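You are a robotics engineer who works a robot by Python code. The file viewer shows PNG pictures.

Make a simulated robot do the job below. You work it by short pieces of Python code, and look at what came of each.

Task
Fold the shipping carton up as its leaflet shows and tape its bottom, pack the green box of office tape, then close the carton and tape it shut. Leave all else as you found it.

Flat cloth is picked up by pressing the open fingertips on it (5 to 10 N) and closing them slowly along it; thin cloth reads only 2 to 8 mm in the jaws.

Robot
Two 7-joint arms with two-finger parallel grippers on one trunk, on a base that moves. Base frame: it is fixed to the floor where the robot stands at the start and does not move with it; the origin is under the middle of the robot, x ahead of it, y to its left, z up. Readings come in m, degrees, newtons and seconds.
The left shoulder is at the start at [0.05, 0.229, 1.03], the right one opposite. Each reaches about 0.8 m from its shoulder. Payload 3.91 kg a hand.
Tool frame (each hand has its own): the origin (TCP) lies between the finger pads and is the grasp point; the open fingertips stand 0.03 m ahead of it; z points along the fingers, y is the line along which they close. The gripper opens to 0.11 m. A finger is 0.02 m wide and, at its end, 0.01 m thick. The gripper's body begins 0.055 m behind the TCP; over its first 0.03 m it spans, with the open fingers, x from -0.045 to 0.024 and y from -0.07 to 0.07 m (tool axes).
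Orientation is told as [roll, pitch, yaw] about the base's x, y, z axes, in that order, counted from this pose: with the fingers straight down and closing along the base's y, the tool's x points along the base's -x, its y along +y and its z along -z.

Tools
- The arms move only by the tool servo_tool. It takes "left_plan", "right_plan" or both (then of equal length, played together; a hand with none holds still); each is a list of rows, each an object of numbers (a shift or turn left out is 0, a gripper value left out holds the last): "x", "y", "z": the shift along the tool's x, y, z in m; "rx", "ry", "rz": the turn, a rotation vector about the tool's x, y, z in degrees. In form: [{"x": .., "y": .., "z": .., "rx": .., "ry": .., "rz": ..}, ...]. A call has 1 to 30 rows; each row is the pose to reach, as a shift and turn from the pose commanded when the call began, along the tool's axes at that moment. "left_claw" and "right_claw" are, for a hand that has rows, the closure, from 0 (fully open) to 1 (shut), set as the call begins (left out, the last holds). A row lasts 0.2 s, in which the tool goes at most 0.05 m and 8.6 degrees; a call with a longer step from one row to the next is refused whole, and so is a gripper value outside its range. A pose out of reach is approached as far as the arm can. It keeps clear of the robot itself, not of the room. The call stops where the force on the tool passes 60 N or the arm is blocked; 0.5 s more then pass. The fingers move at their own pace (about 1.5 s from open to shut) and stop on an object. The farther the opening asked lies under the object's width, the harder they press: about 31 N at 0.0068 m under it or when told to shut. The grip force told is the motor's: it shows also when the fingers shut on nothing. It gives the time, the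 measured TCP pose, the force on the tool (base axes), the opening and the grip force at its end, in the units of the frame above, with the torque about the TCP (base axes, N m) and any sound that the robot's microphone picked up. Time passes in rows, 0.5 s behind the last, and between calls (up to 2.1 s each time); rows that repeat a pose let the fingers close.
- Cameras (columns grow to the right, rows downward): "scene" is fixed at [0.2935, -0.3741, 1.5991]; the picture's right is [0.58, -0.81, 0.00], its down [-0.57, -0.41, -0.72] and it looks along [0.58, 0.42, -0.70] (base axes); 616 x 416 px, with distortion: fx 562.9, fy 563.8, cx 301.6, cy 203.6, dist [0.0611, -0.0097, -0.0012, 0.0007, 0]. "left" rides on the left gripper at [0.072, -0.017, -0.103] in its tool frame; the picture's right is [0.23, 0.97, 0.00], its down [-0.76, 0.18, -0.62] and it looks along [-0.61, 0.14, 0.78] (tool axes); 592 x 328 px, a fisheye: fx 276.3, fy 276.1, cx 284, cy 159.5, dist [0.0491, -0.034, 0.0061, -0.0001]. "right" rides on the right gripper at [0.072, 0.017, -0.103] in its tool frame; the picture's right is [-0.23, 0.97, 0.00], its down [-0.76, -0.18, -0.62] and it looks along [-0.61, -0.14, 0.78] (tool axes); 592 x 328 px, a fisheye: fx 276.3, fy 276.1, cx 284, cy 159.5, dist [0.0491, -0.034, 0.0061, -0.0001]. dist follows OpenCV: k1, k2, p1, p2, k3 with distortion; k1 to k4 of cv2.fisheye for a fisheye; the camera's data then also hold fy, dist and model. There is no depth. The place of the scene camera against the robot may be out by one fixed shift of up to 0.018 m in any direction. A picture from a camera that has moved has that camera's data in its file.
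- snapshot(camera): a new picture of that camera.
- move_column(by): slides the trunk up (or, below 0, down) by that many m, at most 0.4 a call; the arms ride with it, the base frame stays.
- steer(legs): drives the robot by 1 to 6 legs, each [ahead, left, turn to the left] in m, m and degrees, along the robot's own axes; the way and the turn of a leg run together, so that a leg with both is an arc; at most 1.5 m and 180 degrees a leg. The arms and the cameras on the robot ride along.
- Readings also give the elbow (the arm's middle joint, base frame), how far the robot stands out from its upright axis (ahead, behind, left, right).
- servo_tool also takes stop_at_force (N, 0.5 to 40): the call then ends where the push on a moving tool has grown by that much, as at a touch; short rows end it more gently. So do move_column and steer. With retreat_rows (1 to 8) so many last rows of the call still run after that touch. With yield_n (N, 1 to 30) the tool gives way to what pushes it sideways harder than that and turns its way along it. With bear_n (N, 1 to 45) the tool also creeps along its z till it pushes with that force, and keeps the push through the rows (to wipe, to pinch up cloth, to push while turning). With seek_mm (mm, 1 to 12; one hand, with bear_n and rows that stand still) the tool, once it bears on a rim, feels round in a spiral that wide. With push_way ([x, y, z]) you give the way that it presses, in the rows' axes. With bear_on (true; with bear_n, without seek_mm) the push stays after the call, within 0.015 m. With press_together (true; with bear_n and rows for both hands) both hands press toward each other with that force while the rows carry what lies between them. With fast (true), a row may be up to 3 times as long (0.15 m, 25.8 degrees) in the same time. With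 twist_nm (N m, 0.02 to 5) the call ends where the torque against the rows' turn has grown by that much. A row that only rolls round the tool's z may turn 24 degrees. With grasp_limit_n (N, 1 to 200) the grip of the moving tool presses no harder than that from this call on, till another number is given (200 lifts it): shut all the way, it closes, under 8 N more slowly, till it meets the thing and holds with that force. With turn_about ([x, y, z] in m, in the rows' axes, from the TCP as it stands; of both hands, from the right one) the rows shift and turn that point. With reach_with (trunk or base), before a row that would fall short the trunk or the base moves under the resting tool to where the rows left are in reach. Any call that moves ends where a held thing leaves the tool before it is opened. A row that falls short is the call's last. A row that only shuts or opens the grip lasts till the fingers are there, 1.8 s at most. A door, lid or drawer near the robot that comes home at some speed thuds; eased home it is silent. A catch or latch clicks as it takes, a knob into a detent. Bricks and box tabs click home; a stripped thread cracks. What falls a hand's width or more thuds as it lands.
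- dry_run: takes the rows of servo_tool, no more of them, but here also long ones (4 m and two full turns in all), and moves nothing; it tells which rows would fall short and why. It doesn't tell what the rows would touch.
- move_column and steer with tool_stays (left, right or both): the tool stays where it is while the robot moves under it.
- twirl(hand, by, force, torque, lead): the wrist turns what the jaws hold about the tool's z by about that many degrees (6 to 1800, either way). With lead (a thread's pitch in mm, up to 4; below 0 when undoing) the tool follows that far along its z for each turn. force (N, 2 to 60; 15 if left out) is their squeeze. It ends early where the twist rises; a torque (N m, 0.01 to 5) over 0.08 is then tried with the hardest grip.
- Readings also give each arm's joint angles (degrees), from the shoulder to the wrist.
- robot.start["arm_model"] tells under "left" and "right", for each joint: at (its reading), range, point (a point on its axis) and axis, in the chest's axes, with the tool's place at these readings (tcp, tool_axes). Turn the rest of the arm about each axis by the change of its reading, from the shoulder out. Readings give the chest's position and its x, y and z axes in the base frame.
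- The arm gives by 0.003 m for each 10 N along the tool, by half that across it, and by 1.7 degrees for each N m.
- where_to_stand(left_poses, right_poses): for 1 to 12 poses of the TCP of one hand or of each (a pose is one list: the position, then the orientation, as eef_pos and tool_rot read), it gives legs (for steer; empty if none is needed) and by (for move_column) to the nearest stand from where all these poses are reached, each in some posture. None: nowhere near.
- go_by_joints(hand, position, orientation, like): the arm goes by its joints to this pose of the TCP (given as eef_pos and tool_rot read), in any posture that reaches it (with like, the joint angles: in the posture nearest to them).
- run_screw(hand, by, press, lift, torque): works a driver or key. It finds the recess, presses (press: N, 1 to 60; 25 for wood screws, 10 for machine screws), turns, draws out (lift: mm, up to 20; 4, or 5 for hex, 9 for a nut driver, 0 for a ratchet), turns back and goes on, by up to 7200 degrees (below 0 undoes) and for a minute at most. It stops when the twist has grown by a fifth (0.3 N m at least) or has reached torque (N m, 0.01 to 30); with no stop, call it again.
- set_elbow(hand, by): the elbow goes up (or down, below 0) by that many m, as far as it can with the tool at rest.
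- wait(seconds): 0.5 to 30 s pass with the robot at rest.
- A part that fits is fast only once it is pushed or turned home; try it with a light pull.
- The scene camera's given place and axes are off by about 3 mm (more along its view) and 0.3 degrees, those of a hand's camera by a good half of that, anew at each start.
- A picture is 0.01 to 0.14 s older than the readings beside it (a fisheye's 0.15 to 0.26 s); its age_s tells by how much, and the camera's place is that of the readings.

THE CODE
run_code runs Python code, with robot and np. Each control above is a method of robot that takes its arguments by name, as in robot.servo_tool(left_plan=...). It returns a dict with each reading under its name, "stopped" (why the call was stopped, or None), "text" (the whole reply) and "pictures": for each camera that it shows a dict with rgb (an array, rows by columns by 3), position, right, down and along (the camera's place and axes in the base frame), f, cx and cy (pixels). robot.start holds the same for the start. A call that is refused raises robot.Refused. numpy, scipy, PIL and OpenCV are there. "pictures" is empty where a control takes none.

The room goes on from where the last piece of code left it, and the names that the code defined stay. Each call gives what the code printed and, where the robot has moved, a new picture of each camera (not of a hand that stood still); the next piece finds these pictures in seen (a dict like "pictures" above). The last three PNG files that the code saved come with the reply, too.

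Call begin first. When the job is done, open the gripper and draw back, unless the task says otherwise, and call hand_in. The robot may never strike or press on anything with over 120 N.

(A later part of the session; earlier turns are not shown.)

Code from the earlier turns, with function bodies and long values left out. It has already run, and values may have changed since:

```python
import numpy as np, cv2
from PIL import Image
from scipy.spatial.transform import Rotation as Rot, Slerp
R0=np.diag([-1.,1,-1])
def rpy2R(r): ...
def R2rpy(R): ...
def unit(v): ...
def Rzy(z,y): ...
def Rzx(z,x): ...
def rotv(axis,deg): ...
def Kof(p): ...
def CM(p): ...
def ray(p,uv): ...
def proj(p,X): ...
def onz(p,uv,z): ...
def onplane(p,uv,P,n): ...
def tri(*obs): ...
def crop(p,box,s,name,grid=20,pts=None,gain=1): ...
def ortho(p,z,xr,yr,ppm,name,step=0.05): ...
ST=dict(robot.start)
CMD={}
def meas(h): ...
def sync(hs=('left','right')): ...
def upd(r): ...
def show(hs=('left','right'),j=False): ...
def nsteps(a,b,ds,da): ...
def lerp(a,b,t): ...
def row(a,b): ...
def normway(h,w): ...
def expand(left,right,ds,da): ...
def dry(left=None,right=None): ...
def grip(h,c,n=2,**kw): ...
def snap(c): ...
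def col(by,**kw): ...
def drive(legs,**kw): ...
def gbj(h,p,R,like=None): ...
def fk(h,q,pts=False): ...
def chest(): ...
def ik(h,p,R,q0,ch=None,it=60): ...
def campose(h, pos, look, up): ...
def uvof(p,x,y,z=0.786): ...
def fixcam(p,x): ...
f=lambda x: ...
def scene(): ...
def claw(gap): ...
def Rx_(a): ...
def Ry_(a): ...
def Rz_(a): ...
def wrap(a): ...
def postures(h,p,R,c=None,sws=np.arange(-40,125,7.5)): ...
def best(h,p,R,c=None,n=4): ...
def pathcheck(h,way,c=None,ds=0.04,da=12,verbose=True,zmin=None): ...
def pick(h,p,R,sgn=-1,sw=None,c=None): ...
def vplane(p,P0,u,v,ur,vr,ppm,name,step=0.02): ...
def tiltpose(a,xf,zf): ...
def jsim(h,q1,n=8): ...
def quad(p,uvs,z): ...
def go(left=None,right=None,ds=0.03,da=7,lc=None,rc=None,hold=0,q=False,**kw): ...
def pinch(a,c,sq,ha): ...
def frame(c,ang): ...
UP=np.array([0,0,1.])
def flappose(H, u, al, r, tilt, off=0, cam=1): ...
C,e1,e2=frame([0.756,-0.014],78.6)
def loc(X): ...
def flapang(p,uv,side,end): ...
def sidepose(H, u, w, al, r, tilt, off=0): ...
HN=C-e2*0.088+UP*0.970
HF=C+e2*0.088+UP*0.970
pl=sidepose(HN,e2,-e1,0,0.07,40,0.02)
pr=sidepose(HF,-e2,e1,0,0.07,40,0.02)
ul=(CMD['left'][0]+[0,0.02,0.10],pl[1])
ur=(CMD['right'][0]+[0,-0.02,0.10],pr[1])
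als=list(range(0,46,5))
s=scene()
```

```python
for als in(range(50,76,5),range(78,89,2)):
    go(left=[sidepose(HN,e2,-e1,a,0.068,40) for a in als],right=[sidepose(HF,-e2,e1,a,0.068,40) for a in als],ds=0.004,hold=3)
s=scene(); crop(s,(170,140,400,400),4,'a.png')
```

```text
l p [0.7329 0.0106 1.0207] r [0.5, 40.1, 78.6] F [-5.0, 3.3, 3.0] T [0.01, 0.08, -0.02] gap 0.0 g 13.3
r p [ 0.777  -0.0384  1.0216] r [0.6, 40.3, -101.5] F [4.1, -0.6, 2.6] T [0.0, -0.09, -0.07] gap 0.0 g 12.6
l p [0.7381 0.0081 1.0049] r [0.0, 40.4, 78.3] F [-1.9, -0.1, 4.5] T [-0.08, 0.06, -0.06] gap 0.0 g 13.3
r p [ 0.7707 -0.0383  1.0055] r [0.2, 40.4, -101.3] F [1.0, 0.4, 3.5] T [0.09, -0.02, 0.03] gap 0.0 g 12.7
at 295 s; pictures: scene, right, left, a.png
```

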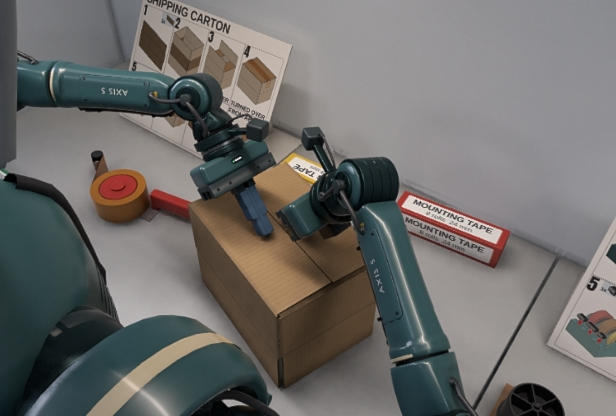

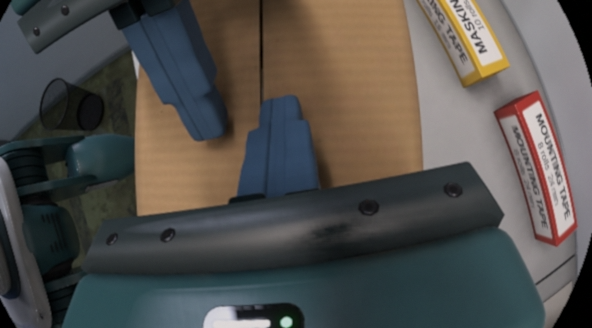

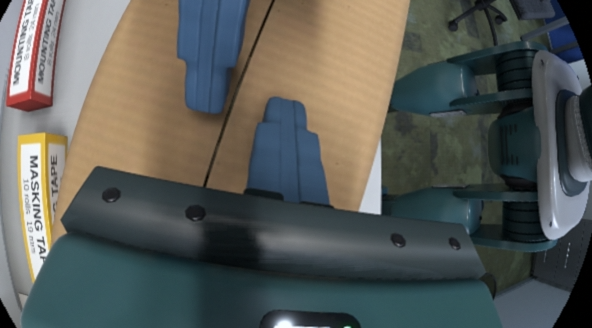

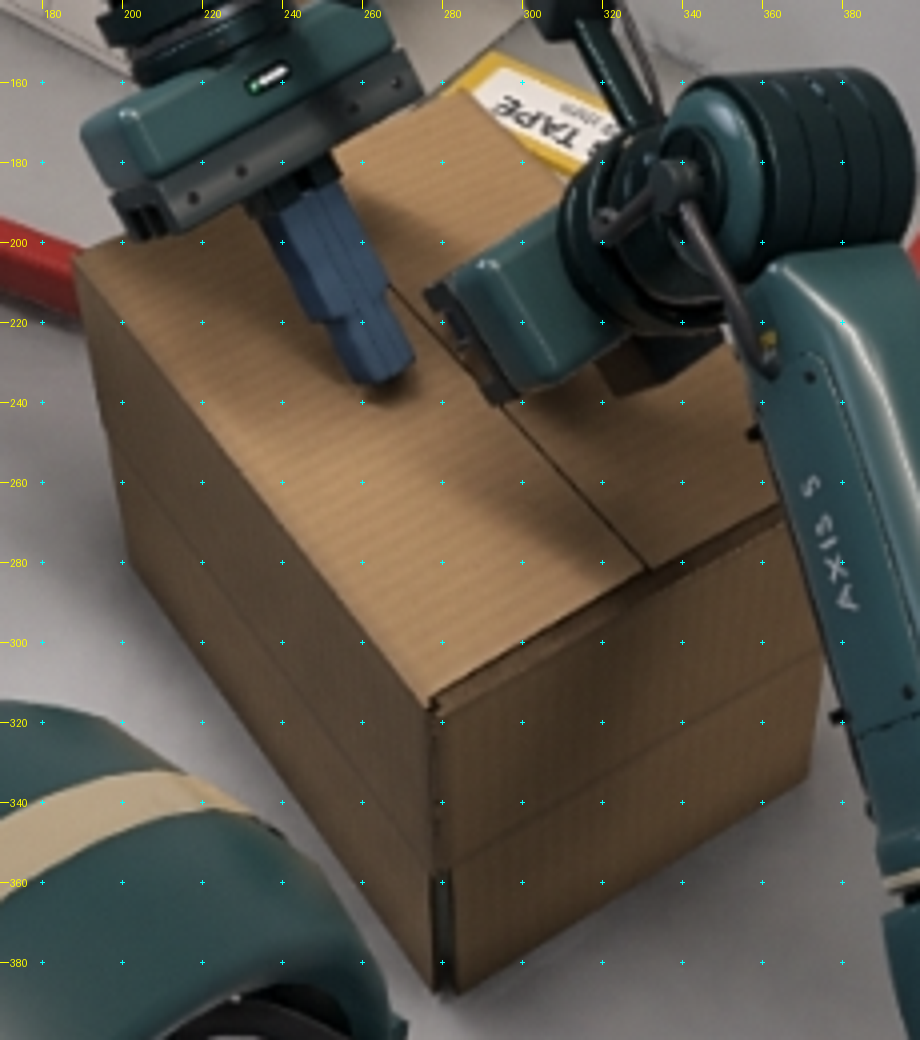

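```python
for i in range(5):
    go(left=(CMD['left'][0]-UP*0.002,None),right=(CMD['right'][0]-UP*0.002,None),hold=3)
    if ST['left_contact_force'][2]+ST['right_contact_force'][2]>14: break
upd(robot.wait(seconds=5)); show()
upd(robot.wait(seconds=25)); show()
s=scene(); crop(s,(170,140,400,400),4,'a.png')
```

```text
l p [0.7378 0.0089 1.0026] r [0.1, 40.3, 78.3] F [-2.3, -0.2, 4.7] T [-0.08, 0.1, -0.03] gap 0.0 g 13.8
r p [ 0.7714 -0.0382  1.0036] r [0.2, 40.4, -101.3] F [1.2, 0.9, 3.2] T [0.01, -0.02, -0.06] gap 0.0 g 12.6
l p [0.7393 0.0087 1.0009] r [0.0, 40.4, 78.2] F [-2.3, -0.2, 5.2] T [-0.1, 0.07, 0.01] gap 0.0 g 13.5
r p [ 0.7718 -0.0375  1.0015] r [0.3, 40.2, -101.3] F [0.5, -2.1, 3.0] T [0.03, -0.05, 0.01] gap 0.0 g 12.8
l p [0.7394 0.0087 1.0007] r [-0.1, 40.5, 78.2] F [-2.6, 0.6, 9.5] T [-0.12, 0.14, -0.04] gap 0.0 g 13.6
r p [ 0.7716 -0.0376  1.0014] r [0.7, 40.5, -101.2] F [2.6, -1.7, 7.9] T [0.02, -0.05, -0.03] gap 0.0 g 12.3
l p [0.7394 0.0087 1.0007] r [-0.1, 40.5, 78.2] F [-4.0, 0.3, 9.5] T [-0.12, 0.1, -0.05] gap 0.0 g 13.2
r p [ 0.7716 -0.0375  1.0014] r [0.8, 40.5, -101.2] F [3.0, -1.1, 7.5] T [0.04, -0.04, -0.03] gap 0.0 g 13.2
l p [0.7394 0.0087 1.0007] r [-0.1, 40.5, 78.2] F [-3.3, 0.9, 9.6] T [-0.09, 0.11, -0.04] gap 0.0 g 12.9
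r p [ 0.7716 -0.0374  1.0013] r [0.7, 40.6, -101.2] F [3.4, -1.1, 6.3] T [0.05, -0.11, -0.04] gap 0.0 g 12.2
at 328 s; pictures: scene, right, left, a.png
```

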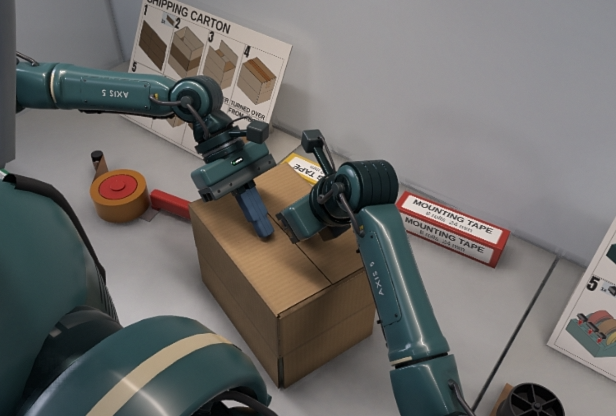

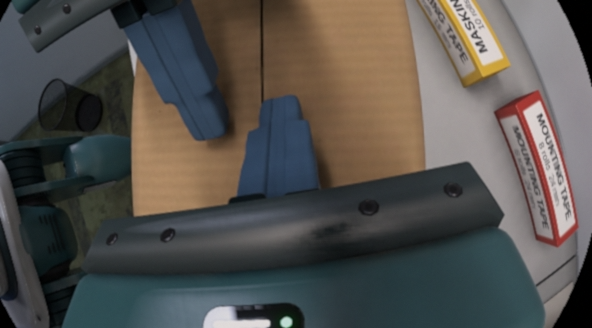

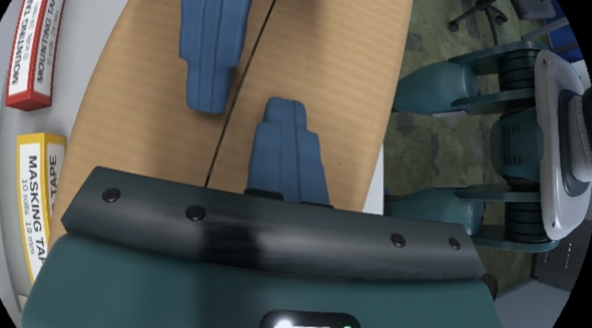

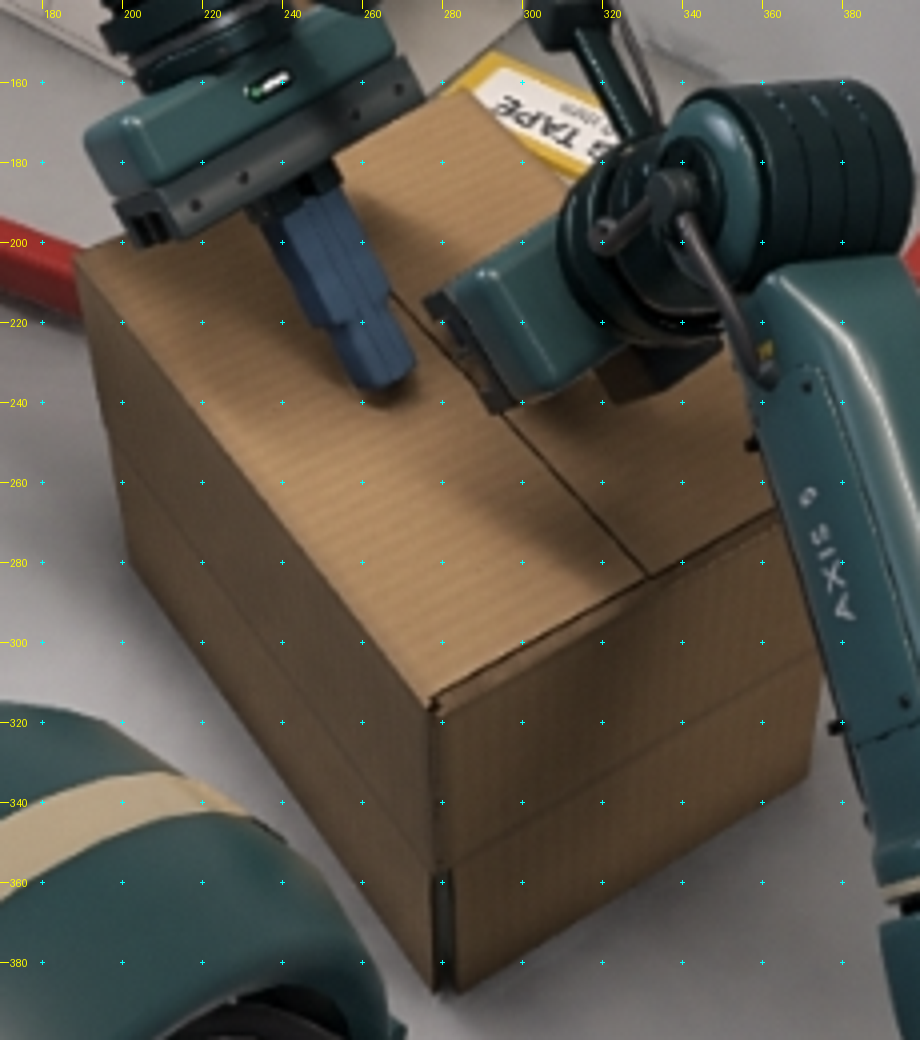

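```python
SCL=s
als=range(85,34,-5)
go(left=[sidepose(HN,e2,-e1,a,0.068,40) for a in als],right=[sidepose(HF,-e2,e1,a,0.068,40) for a in als],ds=0.006)
go(left=(CMD['left'][0]+[0.02,0.16,0.06],None),right=(CMD['right'][0]+[-0.06,-0.2,0.06],None),ds=0.02,hold=3)
s=scene(); crop(s,(170,130,400,400),4,'a.png')
```

```text
l p [0.701  0.0167 1.0561] r [0.1, 40.1, 78.5] F [0.5, -0.5, 0.3] T [-0.02, 0.01, 0.01] gap 0.0 g 14.2
r p [ 0.8085 -0.0446  1.0564] r [-0.1, 40.0, -101.5] F [0.8, -0.1, -0.1] T [0.04, 0.0, 0.0] gap 0.0 g 13.1
l p [0.723  0.1752 1.1138] r [0.1, 40.1, 78.4] F [0.4, 0.3, -0.1] T [-0.03, -0.01, 0.02] gap 0.0 g 13.4
r p [ 0.7514 -0.2429  1.1142] r [0.1, 40.2, -101.5] F [-0.7, -0.3, 0.5] T [0.03, -0.02, 0.01] gap 0.0 g 12.7
at 335 s; pictures: scene, right, left, a.png
```

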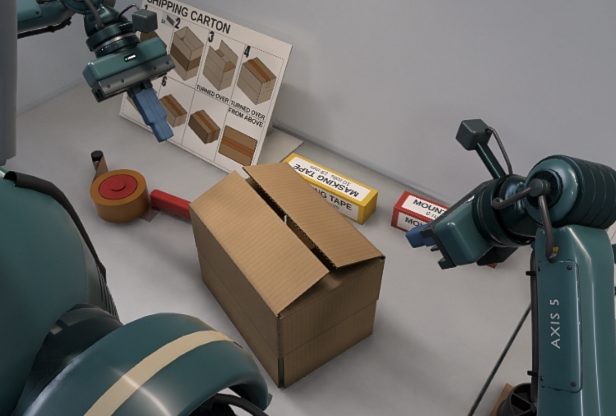

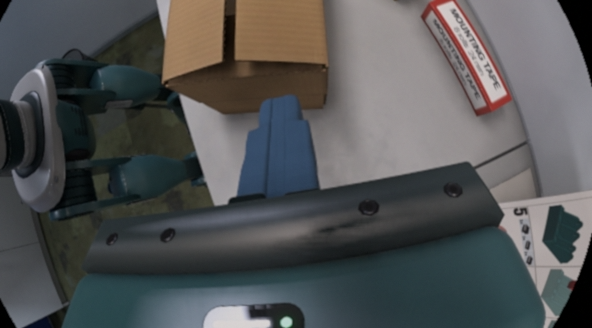

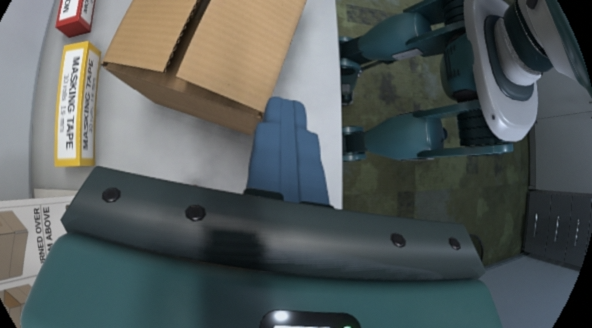

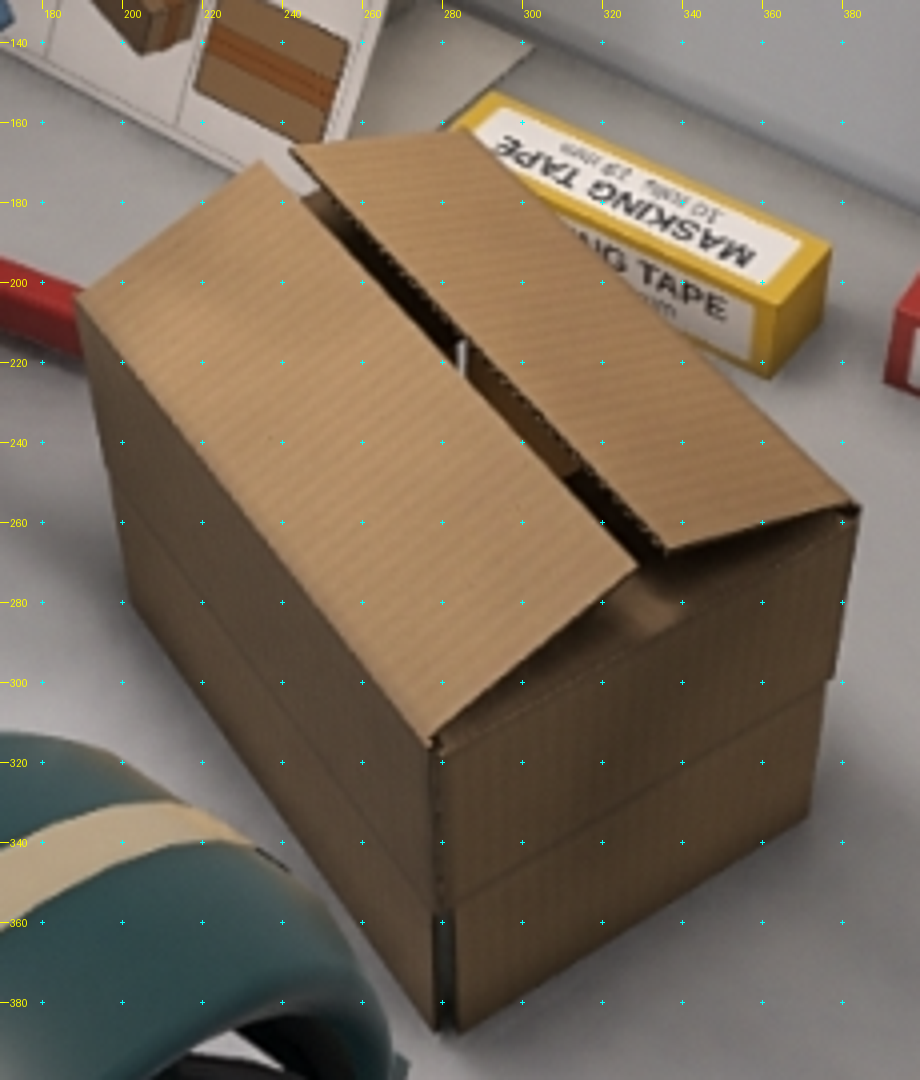

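```python
SB=s
def look(h,pose,settle=4,**kw):
    go(**{h:pose},hold=settle,q=True,**kw); return snap(h)
show(['left'],True)
a=campose('left',[0.78,0.36,1.14],[0.78,0.36,0.8],[0,-1,0]); a2=campose('left',[0.78,0.36,1.14],[0.78,0.36,0.8],[0,1,0])
print(R2rpy(a[1]),R2rpy(a2[1])); best('left',*a); print(); best('left',*a2)
```

```text
l p [0.723  0.1752 1.1138] r [0.1, 40.1, 78.4] F [0.4, 0.3, -0.1] T [-0.03, -0.01, 0.02] gap 0.0 g 13.4 J [79.9, 62.7, -70.2, 108.9, -58.0, 78.5, -55.6] el [0.5276, 0.4929, 1.1983]
[ -5.6482  23.6258 -90.    ] [-5.6482 23.6258 90.    ]
m19 sw110 [ 108.   46. -121.   95.  -92.   92.  136.] [0.58 0.44 1.28]
m15 sw102 [ 101.   49. -111.   95.  -97.   98.  136.] [0.58 0.45 1.25]
m19 sw110 [ 108.   46. -121.   95.   88.  -92.  -44.] [0.58 0.44 1.28]
m15 sw102 [ 101.   49. -111.   95.   83.  -98.  -44.] [0.58 0.45 1.25]

m37 sw88 [  96.   75. -103.   92.  -67.   71.  -78.] [0.46 0.52 1.23]
m36 sw80 [ 75.  75. -77.  92. -72.  77. -76.] [0.46 0.52 1.2 ]
m37 sw88 [  96.   75. -103.   92.  113.  -71.  102.] [0.46 0.52 1.23]
m36 sw80 [ 75.  75. -77.  92. 108. -77. 104.] [0.46 0.52 1.2 ]
at 335 s; pictures: none, as the robot has not moved
```

```python
Ga=look('left',[([0.74,0.28,1.12],CMD['left'][1]),campose('left',[0.78,0.40,1.16],[0.78,0.39,0.8],[0,1,0])],lc=0,settle=8)
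Gb=look('left',campose('left',[0.81,0.30,1.10],[0.80,0.30,0.8],[0,1,0]))
Gc=look('left',campose('left',[0.68,0.34,1.06],[0.80,0.31,0.8],[0,1,0]))
ortho(Ga,0.833,(0.68,0.86),(0.18,0.56),3200,'a.png',0.02)
ortho(Gb,0.822,(0.72,0.88),(0.18,0.42),5000,'b.png',0.01)
crop(Gc,(160,0,420,200),4,'c.png')
```

```text
at 343 s; pictures: scene, left, a.png, b.png, c.png
```

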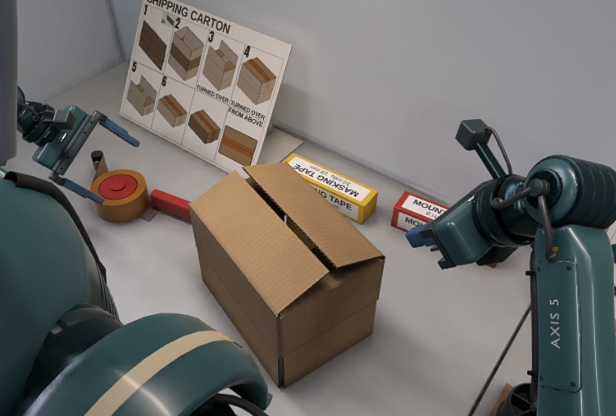

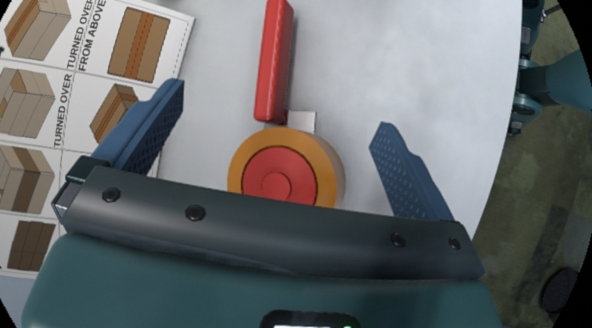

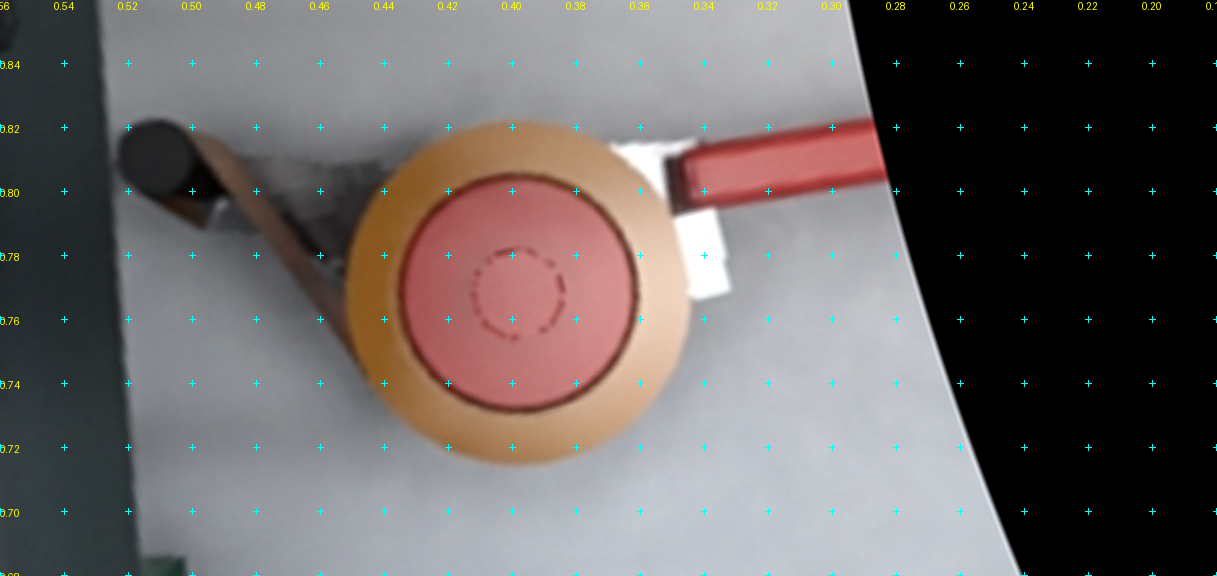

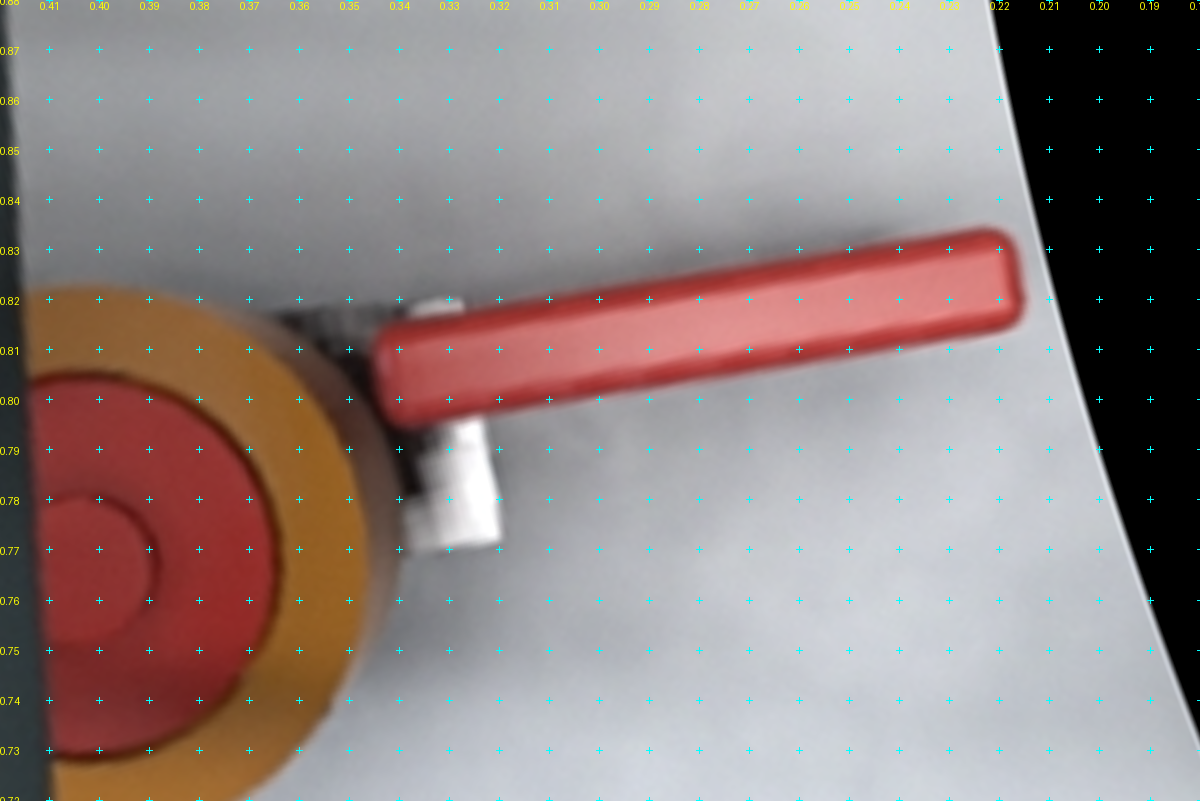

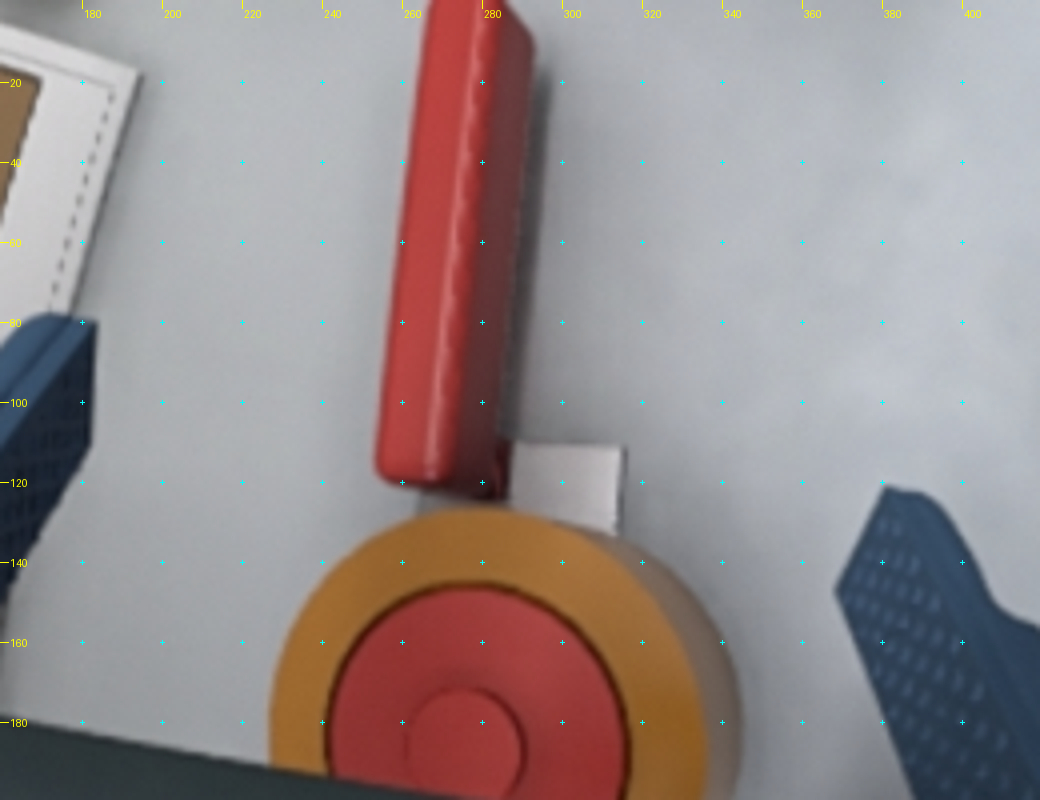

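```python
gn=unit([-0.150,0.989,0]); gt=np.array([-gn[1],gn[0],0]); ga=np.cross(gt,gn)
GO=np.array([0.8105,0.5115,0.809]); GR=np.c_[gt,gn,ga]   # gun frame: (trailing, nose, axis)
def ing(X): return GR.T@(np.array(X)-GO)
print('roll',ing([0.768,0.398,0.809]),'h0',ing([0.8055,0.345,0.809]),'h1',ing([0.825,0.216,0.809]),'blade',ing([0.785,0.4976,0.809]),'blade in',ing([0.7958,0.4912,0.809]))
def graspG(beta,dn=-0.190):
    b=np.radians(beta); z=np.array([0,np.sin(b),np.cos(b)]); x=np.array([0,-np.cos(b),np.sin(b)])
    tip=np.array([0.030,dn,0])+z*(0.023-0.01*np.sin(b))/np.cos(b)
    return tip-0.03*z,Rzx(z,x)
def gunR(e1,phi):
    f=np.radians(phi); n=-UP*np.cos(f)+e1*np.sin(f); t=-e1*np.cos(f)-UP*np.sin(f)
    return np.c_[t,n,np.cross(t,n)]
def guntool(r,e1,phi,TG):
    G=gunR(e1,phi); return np.array(r)+G@TG[0],G@TG[1]
def relbase(pose,b):
    Rb=rotv([0,0,1],-b[2]); return Rb@(pose[0]-np.array([b[0],b[1],0])),Rb@pose[1]
def holdpose(Cc,e1,e2,s1,s2,top,az,tilt):
    # fingertip centre at (s1,s2); fingers point along azimuth az (0=+e1, 90=-e2), tilt from vertical
    w=e1*np.cos(np.radians(az))-e2*np.sin(np.radians(az)); t=np.radians(tilt)
    z=w*np.sin(t)-UP*np.cos(t); x=w*np.cos(t)+UP*np.sin(t)
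    return Cc+e1*s1+e2*s2+UP*(top+0.009*np.sin(t))-0.03*z,Rzx(z,x)
def evalpose(h,pose,b,zc):
    p,R=relbase(pose,b); rs=postures(h,p,R,[0,0,zc],sws=np.arange(20,121,20.))
    rs=[r for r in rs if r[2][5]>0]
    W=p-R[:,2]*0.19; S=np.array([0.05,0.229 if h=='left' else -0.229,zc]); D=np.linalg.norm(W-S)
    return (max(r[0] for r in rs) if rs else -50),D,W
import itertools,time
def keyposes(c,ang,top,beta):
    Cc,e1,e2=frame(c,ang); TG=graspG(beta)
    Ls=[guntool(Cc+e1*s+UP*(top+dz),e1,f,TG) for s,dz,f in((-0.145,-0.05,5),(0,0.012,0),(0.13,0.012,-30),(0.145,-0.05,-62),(0.145,-0.05,-25))]
    Rs=[holdpose(Cc,e1,e2,0.08,0,top,45,40),holdpose(Cc,e1,e2,-0.02,0.06,top,75,45)]
    roll=Cc+e1*-0.21+UP*(top+0.05)
    return Ls,Rs,roll
t0=time.time(); out=[]
for ang,beta,bx,by,hd in itertools.product((0,15,30,45,60),(0,25),(0.2,0.25,0.3,0.35),(-0.25,-0.2,-0.15,-0.1,-0.05,0,0.05),(0,)):
    Ls,Rs,roll=keyposes([0.74,0],ang,0.972,beta); b=(bx,by,hd); zc=1.22
    ev=[evalpose('left',p,b,zc) for p in Ls]+[evalpose('right',p,b,zc) for p in Rs]
    cl=min(np.hypot(roll[0]-bx,roll[1]-by)-0.054-0.15,np.hypot(*ev[0][2][:2])-0.055-0.15)
    Dm=max(e[1] for e in ev)
    out.append((min(min(e[0] for e in ev),cl*300,(0.605-Dm)*500),ang,beta,b,round(cl,3),[round(e[0]) for e in ev],[round(e[1],2) for e in ev]))
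out.sort(key=lambda o:-o[0]); print(time.time()-t0)
for o in out[:15]: print(o)
```

```text
roll [ 0.059  -0.1058  0.    ] h0 [ 0.0299 -0.1639  0.    ] h1 [ 0.03   -0.2943  0.    ] blade [ 0.0273 -0.0099  0.    ] blade in [ 0.0176 -0.0179  0.    ]
3.00203013420105
(np.float64(3.9026197103029574), 45, 0, (0.25, -0.05, 0), np.float64(0.017), [4, 9, 49, 44, 52, 25, 33], [np.float64(0.27), np.float64(0.29), np.float64(0.46), np.float64(0.57), np.float64(0.47), np.float64(0.54), np.float64(0.56)])
(np.float64(3.10902574445521), 45, 0, (0.25, 0, 0), np.float64(0.01), [7, 8, 47, 50, 49, 33, 34], [np.float64(0.3), np.float64(0.3), np.float64(0.45), np.float64(0.56), np.float64(0.46), np.float64(0.52), np.float64(0.55)])
(np.float64(1.701484144959661), 60, 25, (0.25, 0.05, 0), np.float64(0.064), [2, 19, 35, 65, 35, 35, 15], [np.float64(0.41), np.float64(0.35), np.float64(0.4), np.float64(0.51), np.float64(0.4), np.float64(0.53), np.float64(0.6)])
(np.float64(1.3130829293243051), 45, 0, (0.2, 0.05, 0), np.float64(0.064), [4, 5, 53, 28, 52, 32, 19], [np.float64(0.37), np.float64(0.37), np.float64(0.49), np.float64(0.6), np.float64(0.5), np.float64(0.56), np.float64(0.6)])
(np.float64(1.2671668403881897), 60, 25, (0.25, 0, 0), np.float64(0.043), [10, 15, 37, 63, 36, 27, 16], [np.float64(0.36), np.float64(0.32), np.float64(0.41), np.float64(0.52), np.float64(0.41), np.float64(0.55), np.float64(0.6)])
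(np.float64(1.1980490509972697), 60, 0, (0.3, 0.05, 0), np.float64(0.005), [4, 1, 14, 39, 17, 41, 24], [np.float64(0.38), np.float64(0.29), np.float64(0.32), np.float64(0.42), np.float64(0.34), np.float64(0.49), np.float64(0.55)])
(np.float64(0.7860675145442975), 45, 0, (0.2, 0, 0), np.float64(0.06), [4, 13, 59, 20, 57, 25, 20], [np.float64(0.33), np.float64(0.35), np.float64(0.5), np.float64(0.6), np.float64(0.51), np.float64(0.57), np.float64(0.6)])
(np.float64(0.4695789344162926), 45, 25, (0.25, 0.05, 0), np.float64(0.025), [7, 20, 57, 19, 56, 40, 31], [np.float64(0.34), np.float64(0.34), np.float64(0.48), np.float64(0.6), np.float64(0.48), np.float64(0.51), np.float64(0.55)])
(np.float64(-0.8841084617589221), 60, 25, (0.3, 0.05, 0), np.float64(0.022), [-1, 13, 23, 51, 23, 41, 24], [np.float64(0.39), np.float64(0.31), np.float64(0.36), np.float64(0.46), np.float64(0.35), np.float64(0.49), np.float64(0.55)])
(np.float64(-1.0329590493024314), 60, 25, (0.3, 0, 0), np.float64(-0.003), [5, 6, 25, 56, 24, 34, 26], [np.float64(0.34), np.float64(0.28), np.float64(0.36), np.float64(0.48), np.float64(0.36), np.float64(0.5), np.float64(0.55)])
(np.float64(-1.5465707251335061), 45, 0, (0.25, 0.05, 0), np.float64(0.015), [9, -2, 46, 51, 49, 40, 31], [np.float64(0.34), np.float64(0.33), np.float64(0.45), np.float64(0.55), np.float64(0.46), np.float64(0.51), np.float64(0.55)])
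(np.float64(-2.262961672339003), 45, 0, (0.25, -0.1, 0), np.float64(0.034), [-2, 8, 53, 34, 56, 16, 25], [np.float64(0.24), np.float64(0.28), np.float64(0.47), np.float64(0.59), np.float64(0.48), np.float64(0.56), np.float64(0.57)])
(np.float64(-2.7182941297495544), 60, 25, (0.25, -0.05, 0), np.float64(0.031), [9, 10, 40, 56, 39, 19, 8], [np.float64(0.32), np.float64(0.29), np.float64(0.42), np.float64(0.54), np.float64(0.42), np.float64(0.56), np.float64(0.61)])
(np.float64(-4.201304649934048), 30, 0, (0.3, 0, 0), np.float64(-0.014), [-4, 7, 53, 34, 55, 42, 46], [np.float64(0.23), np.float64(0.28), np.float64(0.47), np.float64(0.59), np.float64(0.48), np.float64(0.45), np.float64(0.45)])
(np.float64(-4.4288312621806085), 60, 0, (0.25, 0.05, 0), np.float64(0.048), [7, -4, 17, 51, 20, 35, 15], [np.float64(0.4), np.float64(0.33), np.float64(0.37), np.float64(0.46), np.float64(0.39), np.float64(0.53), np.float64(0.6)])
at 343 s; pictures: none, as the robot has not moved
```

```python
def ev2(h,pose,b,zc):
    p,R=relbase(pose,b); rs=[r for r in postures(h,p,R,[0,0,zc],sws=np.arange(40,101,20.)) if r[2][5]>0]
    W=p-R[:,2]*0.19; S=np.array([0.05,0.229 if h=='left' else -0.229,zc]); D=np.linalg.norm(W-S)
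    if not rs: return -50,D,W,None
    r=max(rs,key=lambda r:r[0]); Rb=rotv([0,0,1],b[2])
    return r[0],D,W,Rb@r[3]+np.array([b[0],b[1],0])
for top,zcs in((0.972,(1.15,1.25)),(0.885,(1.08,1.18))):
 for ang,beta in itertools.product((15,30,45),(0,25)):
    Cc,e1_,e2_=frame([0.745,0],ang); TG=graspG(beta)
    g=lambda s,dz,f: guntool(Cc+e1_*s+UP*(top+dz),e1_,f,TG)
    A=([g(-0.145,-0.05,0),g(-0.06,0.012,0)],[holdpose(Cc,e1_,e2_,0.05,0,top,50,40),holdpose(Cc,e1_,e2_,-0.02,0.06,top,75,45)])
    B=([g(-0.06,0.012,0),g(0.145,-0.05,-62),g(0.145,-0.05,-25)],[holdpose(Cc,e1_,e2_,-0.02,0.06,top,75,45)])
    roll=Cc+e1_*-0.205; res=[]
    for nm,(Ls,Rs) in(('A',A),('B',B)):
        o=[]
        for bx,by,hd,zc in itertools.product((0.15,0.2,0.25,0.3,0.34),(-0.15,-0.1,-0.05,0,0.05,0.1),(0,),zcs):
            b=(bx,by,hd); ev=[ev2('left',p,b,zc) for p in Ls]+[ev2('right',p,b,zc) for p in Rs]
            cl=np.hypot(*ev[0][2][:2])-0.055-0.15
            if nm=='A': cl=min(cl,np.hypot(roll[0]-bx,roll[1]-by)-0.054-0.15)
            Dm=max(e[1] for e in ev); el=min([(e[3]-Cc)@e2_ if e[3] is not None else -1 for e in ev[len(Ls):]])
            o.append((round(min(min(e[0] for e in ev),cl*300,(0.605-Dm)*500,(el-0.08)*300 if nm=='A' else 99)),b,zc,round(cl,2),round(Dm,2),round(el,2)))
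        res.append(max(o))
    print(top,ang,beta,[[float(x) if not isinstance(x,tuple) else x for x in r] for r in res])
```

```text
0.972 15 0 [[28.0, (0.15, 0.1, 0), 1.15, 0.17, 0.55, 0.19], [0.0, (0.34, 0.05, 0), 1.15, 0.09, 0.6, 0.35]]
0.972 15 25 [[28.0, (0.15, 0.1, 0), 1.15, 0.18, 0.55, 0.19], [-50.0, (0.34, 0.1, 0), 1.25, 0.07, 0.69, 0.3]]
0.972 30 0 [[15.0, (0.2, 0.05, 0), 1.25, 0.09, 0.56, 0.15], [4.0, (0.3, 0.05, 0), 1.15, 0.07, 0.57, 0.26]]
0.972 30 25 [[18.0, (0.2, 0.05, 0), 1.15, 0.1, 0.55, 0.16], [6.0, (0.34, 0.1, 0), 1.15, 0.03, 0.59, 0.24]]
0.972 45 0 [[4.0, (0.25, -0.05, 0), 1.25, 0.04, 0.57, 0.13], [4.0, (0.25, -0.05, 0), 1.25, 0.11, 0.58, 0.14]]
0.972 45 25 [[11.0, (0.25, 0, 0), 1.15, 0.04, 0.55, 0.13], [15.0, (0.3, 0.1, 0), 1.15, 0.05, 0.54, 0.12]]
0.885 15 0 [[28.0, (0.15, 0.1, 0), 1.08, 0.17, 0.55, 0.19], [-1.0, (0.34, 0.05, 0), 1.08, 0.09, 0.61, 0.35]]
0.885 15 25 [[28.0, (0.15, 0.1, 0), 1.08, 0.18, 0.55, 0.19], [-50.0, (0.34, 0.1, 0), 1.18, 0.07, 0.7, 0.29]]
0.885 30 0 [[19.0, (0.2, 0.05, 0), 1.18, 0.09, 0.56, 0.14], [4.0, (0.34, 0.1, 0), 1.18, 0.02, 0.56, 0.23]]
0.885 30 25 [[18.0, (0.2, 0.05, 0), 1.08, 0.1, 0.55, 0.16], [5.0, (0.34, 0.1, 0), 1.08, 0.03, 0.59, 0.24]]
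0.885 45 0 [[7.0, (0.25, -0.05, 0), 1.18, 0.04, 0.57, 0.13], [7.0, (0.25, -0.05, 0), 1.18, 0.11, 0.59, 0.14]]
0.885 45 25 [[11.0, (0.25, 0, 0), 1.08, 0.04, 0.55, 0.13], [15.0, (0.3, 0.1, 0), 1.08, 0.05, 0.54, 0.12]]
at 343 s; pictures: none, as the robot has not moved
```

```python
P=quad(SB,[(188.3,203.5),(284.5,160.7),(384.5,256.5),(277.5,317)],0.972); print(P.mean(0))
print('leaflet top',onplane(SB,(292,45),[0,0.215,0],[0,1,0]),onz(SB,(250,184),0.78))
def cage(c,ang,z,gap=0.0,tilt=20,half=0.1335):
    Cc,e1,e2=frame(c,ang); t=np.radians(tilt); o=[]
    for sg in(1,-1):
        u=-e1*sg; zz=u*np.sin(t)-UP*np.cos(t); x=u*np.cos(t)+UP*np.sin(t)
        tip=Cc+e1*sg*(half+0.009*np.cos(t)+gap)+UP*z
        o.append((tip-0.03*zz,Rzx(zz,x)))
    return o
c0=P.mean(0)[:2]; c1=np.array([0.745,-0.12])
W=[cage(c0+(c1-c0)*t,70.5+(36-70.5)*t,0.925,0.001) for t in np.linspace(0,1,6)]
w0=cage(c0,70.5,0.925,0.03); w1=cage(c0,70.5,1.05,0.04)
dry(left=[w1[0],w0[0]]+[w[0] for w in W],right=[w1[1],w0[1]]+[w[1] for w in W])
```

```text
[0.7211 0.1324 0.972 ] side 0.183 dir -19.4 ang 90.3
[0.8933 0.0717 0.972 ] side 0.261 dir -109.7 ang 89.7
[ 0.8052 -0.1744  0.972 ] side 0.183 dir 160.0 ang 89.7
[ 0.6337 -0.1119  0.972 ] side 0.259 dir 70.3 ang 90.4
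[ 0.7633 -0.0205  0.972 ]
leaflet top [1.1116 0.215  1.0456] [0.9694 0.2276 0.78  ]
right hand would fall short: row 8 (row 8: joint 4 at its end (1 is at the shoulder); short by 0.004 m and 1.0 degrees; the last pose is in reach with the trunk moved by 0.05 m; with reach_with the robot looks for a place from which the rows are in reach)
at 343 s; pictures: scene
```

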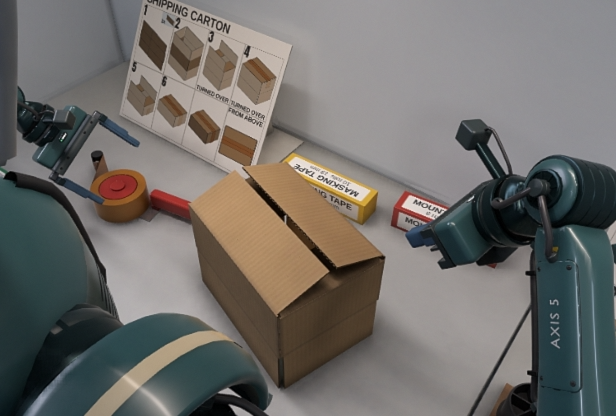

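```python
col(0.03,tool_stays='both')
c1=np.array([0.752,-0.115])
W=[cage(c0+(c1-c0)*t,70.3+(36-70.3)*t,0.925,0.001) for t in np.linspace(0,1,6)]
r=dry(left=[w1[0],w0[0]]+[w[0] for w in W],right=[w1[1],w0[1]]+[w[1] for w in W])
if 'every row' in r['text']:
    go(left=[w1[0],w0[0]],right=[w1[1],w0[1]],lc=0,rc=0,ds=0.02)
    go(left=W[0][0],right=W[0][1],ds=0.005,hold=2)
```

```text
l p [0.7296 0.3505 0.9418] r [-33.4, 26.8, 76.5] F [0.5, 0.0, -0.1] T [-0.02, 0.02, 0.0] gap 0.1092 g 0.1
r p [ 0.7515 -0.2426  1.1142] r [0.0, 40.1, -101.5] F [-0.5, -0.3, -0.1] T [0.01, -0.01, -0.03] gap 0.0 g 12.9
chest [0.3164, -0.0019, 1.2468]
every row is in reach
l p [0.8244 0.1507 0.9533] r [-0.3, 19.6, 70.3] F [-0.1, -0.2, -0.2] T [0.0, 0.01, -0.01] gap 0.1092 g 0.0
r p [ 0.7018 -0.1948  0.9518] r [0.0, 19.8, -109.4] F [0.3, 0.3, 0.3] T [-0.01, -0.01, -0.01] gap 0.1096 g 0.0
l p [0.8143 0.1253 0.9532] r [-0.3, 19.6, 70.3] F [0.7, -0.2, -1.2] T [0.04, 0.01, 0.0] gap 0.1092 g 0.0
r p [ 0.712  -0.166   0.9528] r [0.1, 19.6, -109.5] F [-0.7, 0.2, 0.4] T [-0.02, 0.03, 0.01] gap 0.1096 g 0.1
at 350 s; pictures: scene, right, left
```

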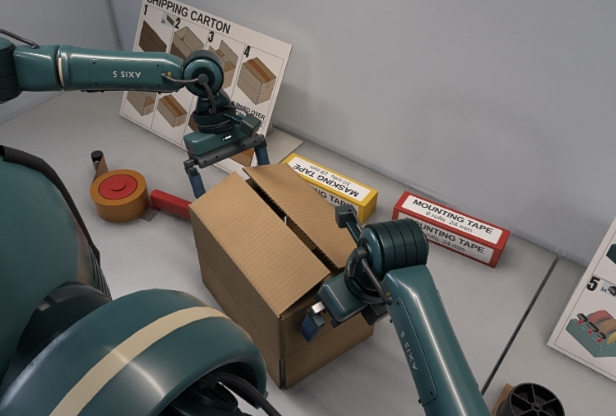

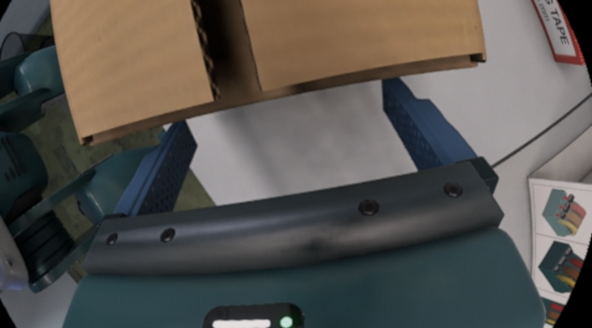

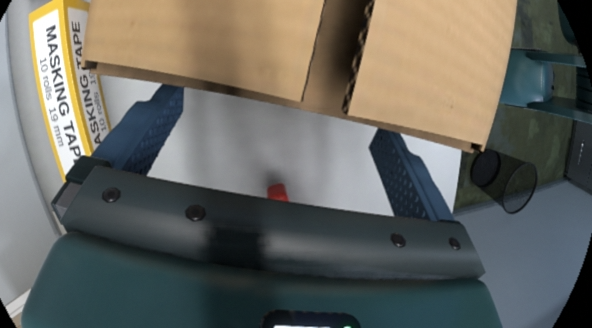

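```python
for g in(-0.001,-0.003,-0.005):
    w=cage(c0,70.3,0.925,g); go(left=w[0],right=w[1],hold=3)
    if abs(ST['left_contact_force'][1]-ST['right_contact_force'][1])>3: break
W=[cage(c0+(c1-c0)*t,70.3+(36-70.3)*t,0.925,g) for t in np.linspace(0,1,6)]
go(left=[w[0] for w in W[1:]],right=[w[1] for w in W[1:]],ds=0.006,hold=3)
w=cage(c1,36,0.925,0.015); w2=cage(c1,36,1.06,0.02)
go(left=[w[0],w2[0]],right=[w[1],w2[1]],ds=0.012,hold=3)
```

```text
l p [0.814  0.1227 0.9535] r [-0.3, 19.4, 70.4] F [1.5, 2.0, 0.2] T [0.09, -0.04, -0.04] gap 0.1092 g 0.0
r p [ 0.7125 -0.164   0.9531] r [0.1, 19.5, -109.5] F [-1.2, -2.9, 0.2] T [-0.07, 0.0, 0.01] gap 0.1096 g 0.0
l p [ 0.8734 -0.0245  0.9539] r [0.0, 19.6, 36.2] F [4.3, 3.5, 0.1] T [0.06, -0.09, -0.03] gap 0.1092 g 0.1
r p [ 0.6281 -0.205   0.9544] r [0.4, 19.6, -143.8] F [-3.9, -4.0, 0.2] T [-0.13, 0.13, 0.05] gap 0.1096 g 0.0
>> ['left hand out of reach, approached as far as the arm can: row 2 (row 2: the arm is stretched; short by 0.008 m and 0.0 degrees)']
!! short left 0.1363 0.2
Traceback (most recent call last):
  File "code75", line 8, in <module>
    go(left=[w[0],w2[0]],right=[w[1],w2[1]],ds=0.012,hold=3)
    ~~^^^^^^^^^^^^^^^^^^^^^^^^^^^^^^^^^^^^^^^^^^^^^^^^^^^^^^
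  File "code49", line 20, in go
    CMD[h]=P[h][i+m-1]
           ~~~~^^^^^^^
IndexError: list index out of range
at 358 s; pictures: scene, right, left
```

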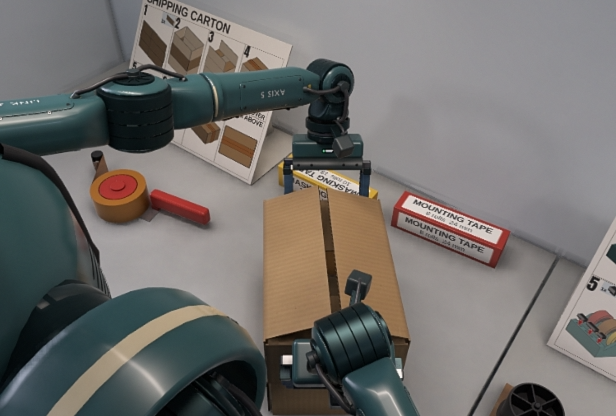

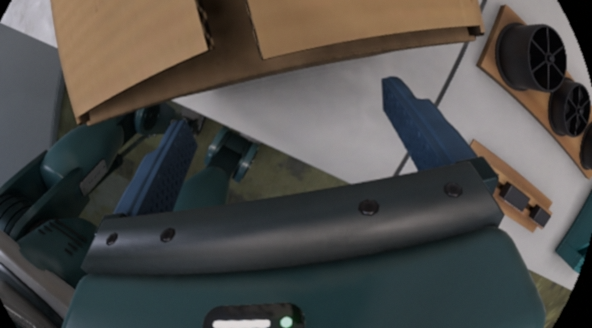

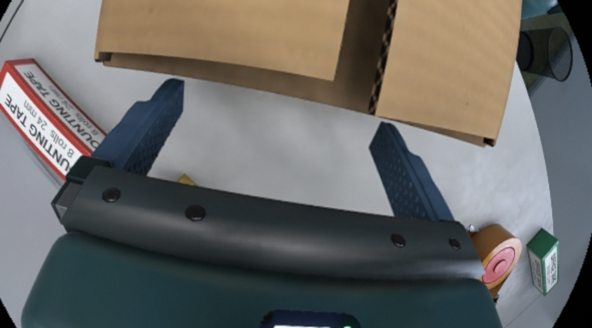

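```python
def go(left=None,right=None,ds=0.03,da=7,lc=None,rc=None,hold=0,q=False,**kw):
    P=expand(left,right,ds,da)
    for h in P: P[h]+=[P[h][-1]]*hold
    n=len(next(iter(P.values()))); i=0
    while i<n:
        m=min(30,n-i)
        while m>1 and any(np.degrees(Rot.from_matrix(CMD[h][1].T@x[1]).magnitude())>165 for h in P for x in P[h][i:i+m]): m-=1
        a={h+'_plan':[row(CMD[h],x) for x in P[h][i:i+m]] for h in P}
        if lc is not None and 'left' in P: a['left_claw']=lc
        if rc is not None and 'right' in P: a['right_claw']=rc
        for k in list(ST):
            if 'sound' in k: ST.pop(k)
        r=upd(robot.servo_tool(**a,**kw))
        extra=[l for l in r['text'].split('\n') if not any(l.startswith(s) for s in('time_s','left_','right_','trunk travel','robot x','stands out','chest','left joints','right joints'))]
        if extra and not r['stopped']: print('>>',extra)
        r['bad']=bool(r['stopped']) or 'out of reach' in r['text']
        if r['bad']:
            sync(P.keys()); break
        for h in P:
            CMD[h]=P[h][i+m-1]
            e=np.linalg.norm(meas(h)[0]-CMD[h][0]); ea=np.degrees(Rot.from_matrix(meas(h)[1].T@CMD[h][1]).magnitude())
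            if 'bear_n' in kw or 'yield_n' in kw: sync([h])
            elif e>0.006 or ea>3: print('!! off',h,round(e,4),round(ea,1))
        i+=m
    if not q: show(P.keys())
    return r
upd(robot.wait(seconds=0.5)); sync(); show()
go(left=(CMD['left'][0]+[0,0.004,0.11],None),right=(CMD['right'][0]+[0,-0.004,0.11],None),ds=0.015)
go(left=([0.80,0.22,1.08],rotv([0,0,1],90)@rotv([0,1,0],22)@R0),right=([0.70,-0.40,1.10],rotv([0,0,1],-115)@rotv([0,1,0],35)@R0),hold=3)
SB=scene(); crop(SB,(230,170,440,416),4,'a.png'); show(j=True)
```

```text
l p [ 0.8787 -0.0219  0.9526] r [-0.1, 19.9, 36.1] F [0.5, 0.0, 0.3] T [0.0, -0.02, 0.01] gap 0.1092 g 0.0
r p [ 0.6181 -0.2135  0.9528] r [0.2, 20.0, -143.8] F [-0.2, 0.4, 0.6] T [0.01, 0.0, 0.03] gap 0.1096 g 0.1
>> ['right hand out of reach, approached as far as the arm can: row 2 (row 2: joint 4 at its end (1 is at the shoulder); short by 0.013 m and 0.0 degrees)']
l p [ 0.8772 -0.0194  0.9797] r [-0.1, 19.9, 36.1] F [0.0, 1.0, 0.3] T [-0.01, 0.01, -0.04] gap 0.1092 g 0.0
r p [ 0.617  -0.2145  0.9677] r [0.2, 20.0, -143.9] F [0.5, 0.3, -0.1] T [0.0, -0.01, -0.01] gap 0.1096 g 0.0
l p [0.8022 0.218  1.0808] r [-0.3, 22.0, 89.8] F [-0.2, -0.1, -0.2] T [0.01, 0.02, 0.0] gap 0.1092 g 0.1
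r p [ 0.6998 -0.3997  1.1002] r [-0.2, 35.1, -114.8] F [0.1, 0.0, 0.3] T [0.01, 0.01, 0.03] gap 0.1096 g 0.0
l p [0.8022 0.218  1.0808] r [-0.3, 22.0, 89.8] F [-0.2, -0.1, -0.2] T [0.01, 0.02, 0.0] gap 0.1092 g 0.1 J [81.1, 55.0, -75.9, 95.8, -77.8, 82.7, -49.7] el [0.5642, 0.4681, 1.2231]
r p [ 0.6998 -0.3997  1.1002] r [-0.2, 35.1, -114.8] F [0.1, 0.0, 0.3] T [0.01, 0.01, 0.03] gap 0.1096 g 0.0 J [20.2, 101.2, -27.2, 106.9, -50.0, 62.4, -64.4] el [0.3607, -0.5399, 1.2998]
at 362 s; pictures: scene, right, left, a.png
```

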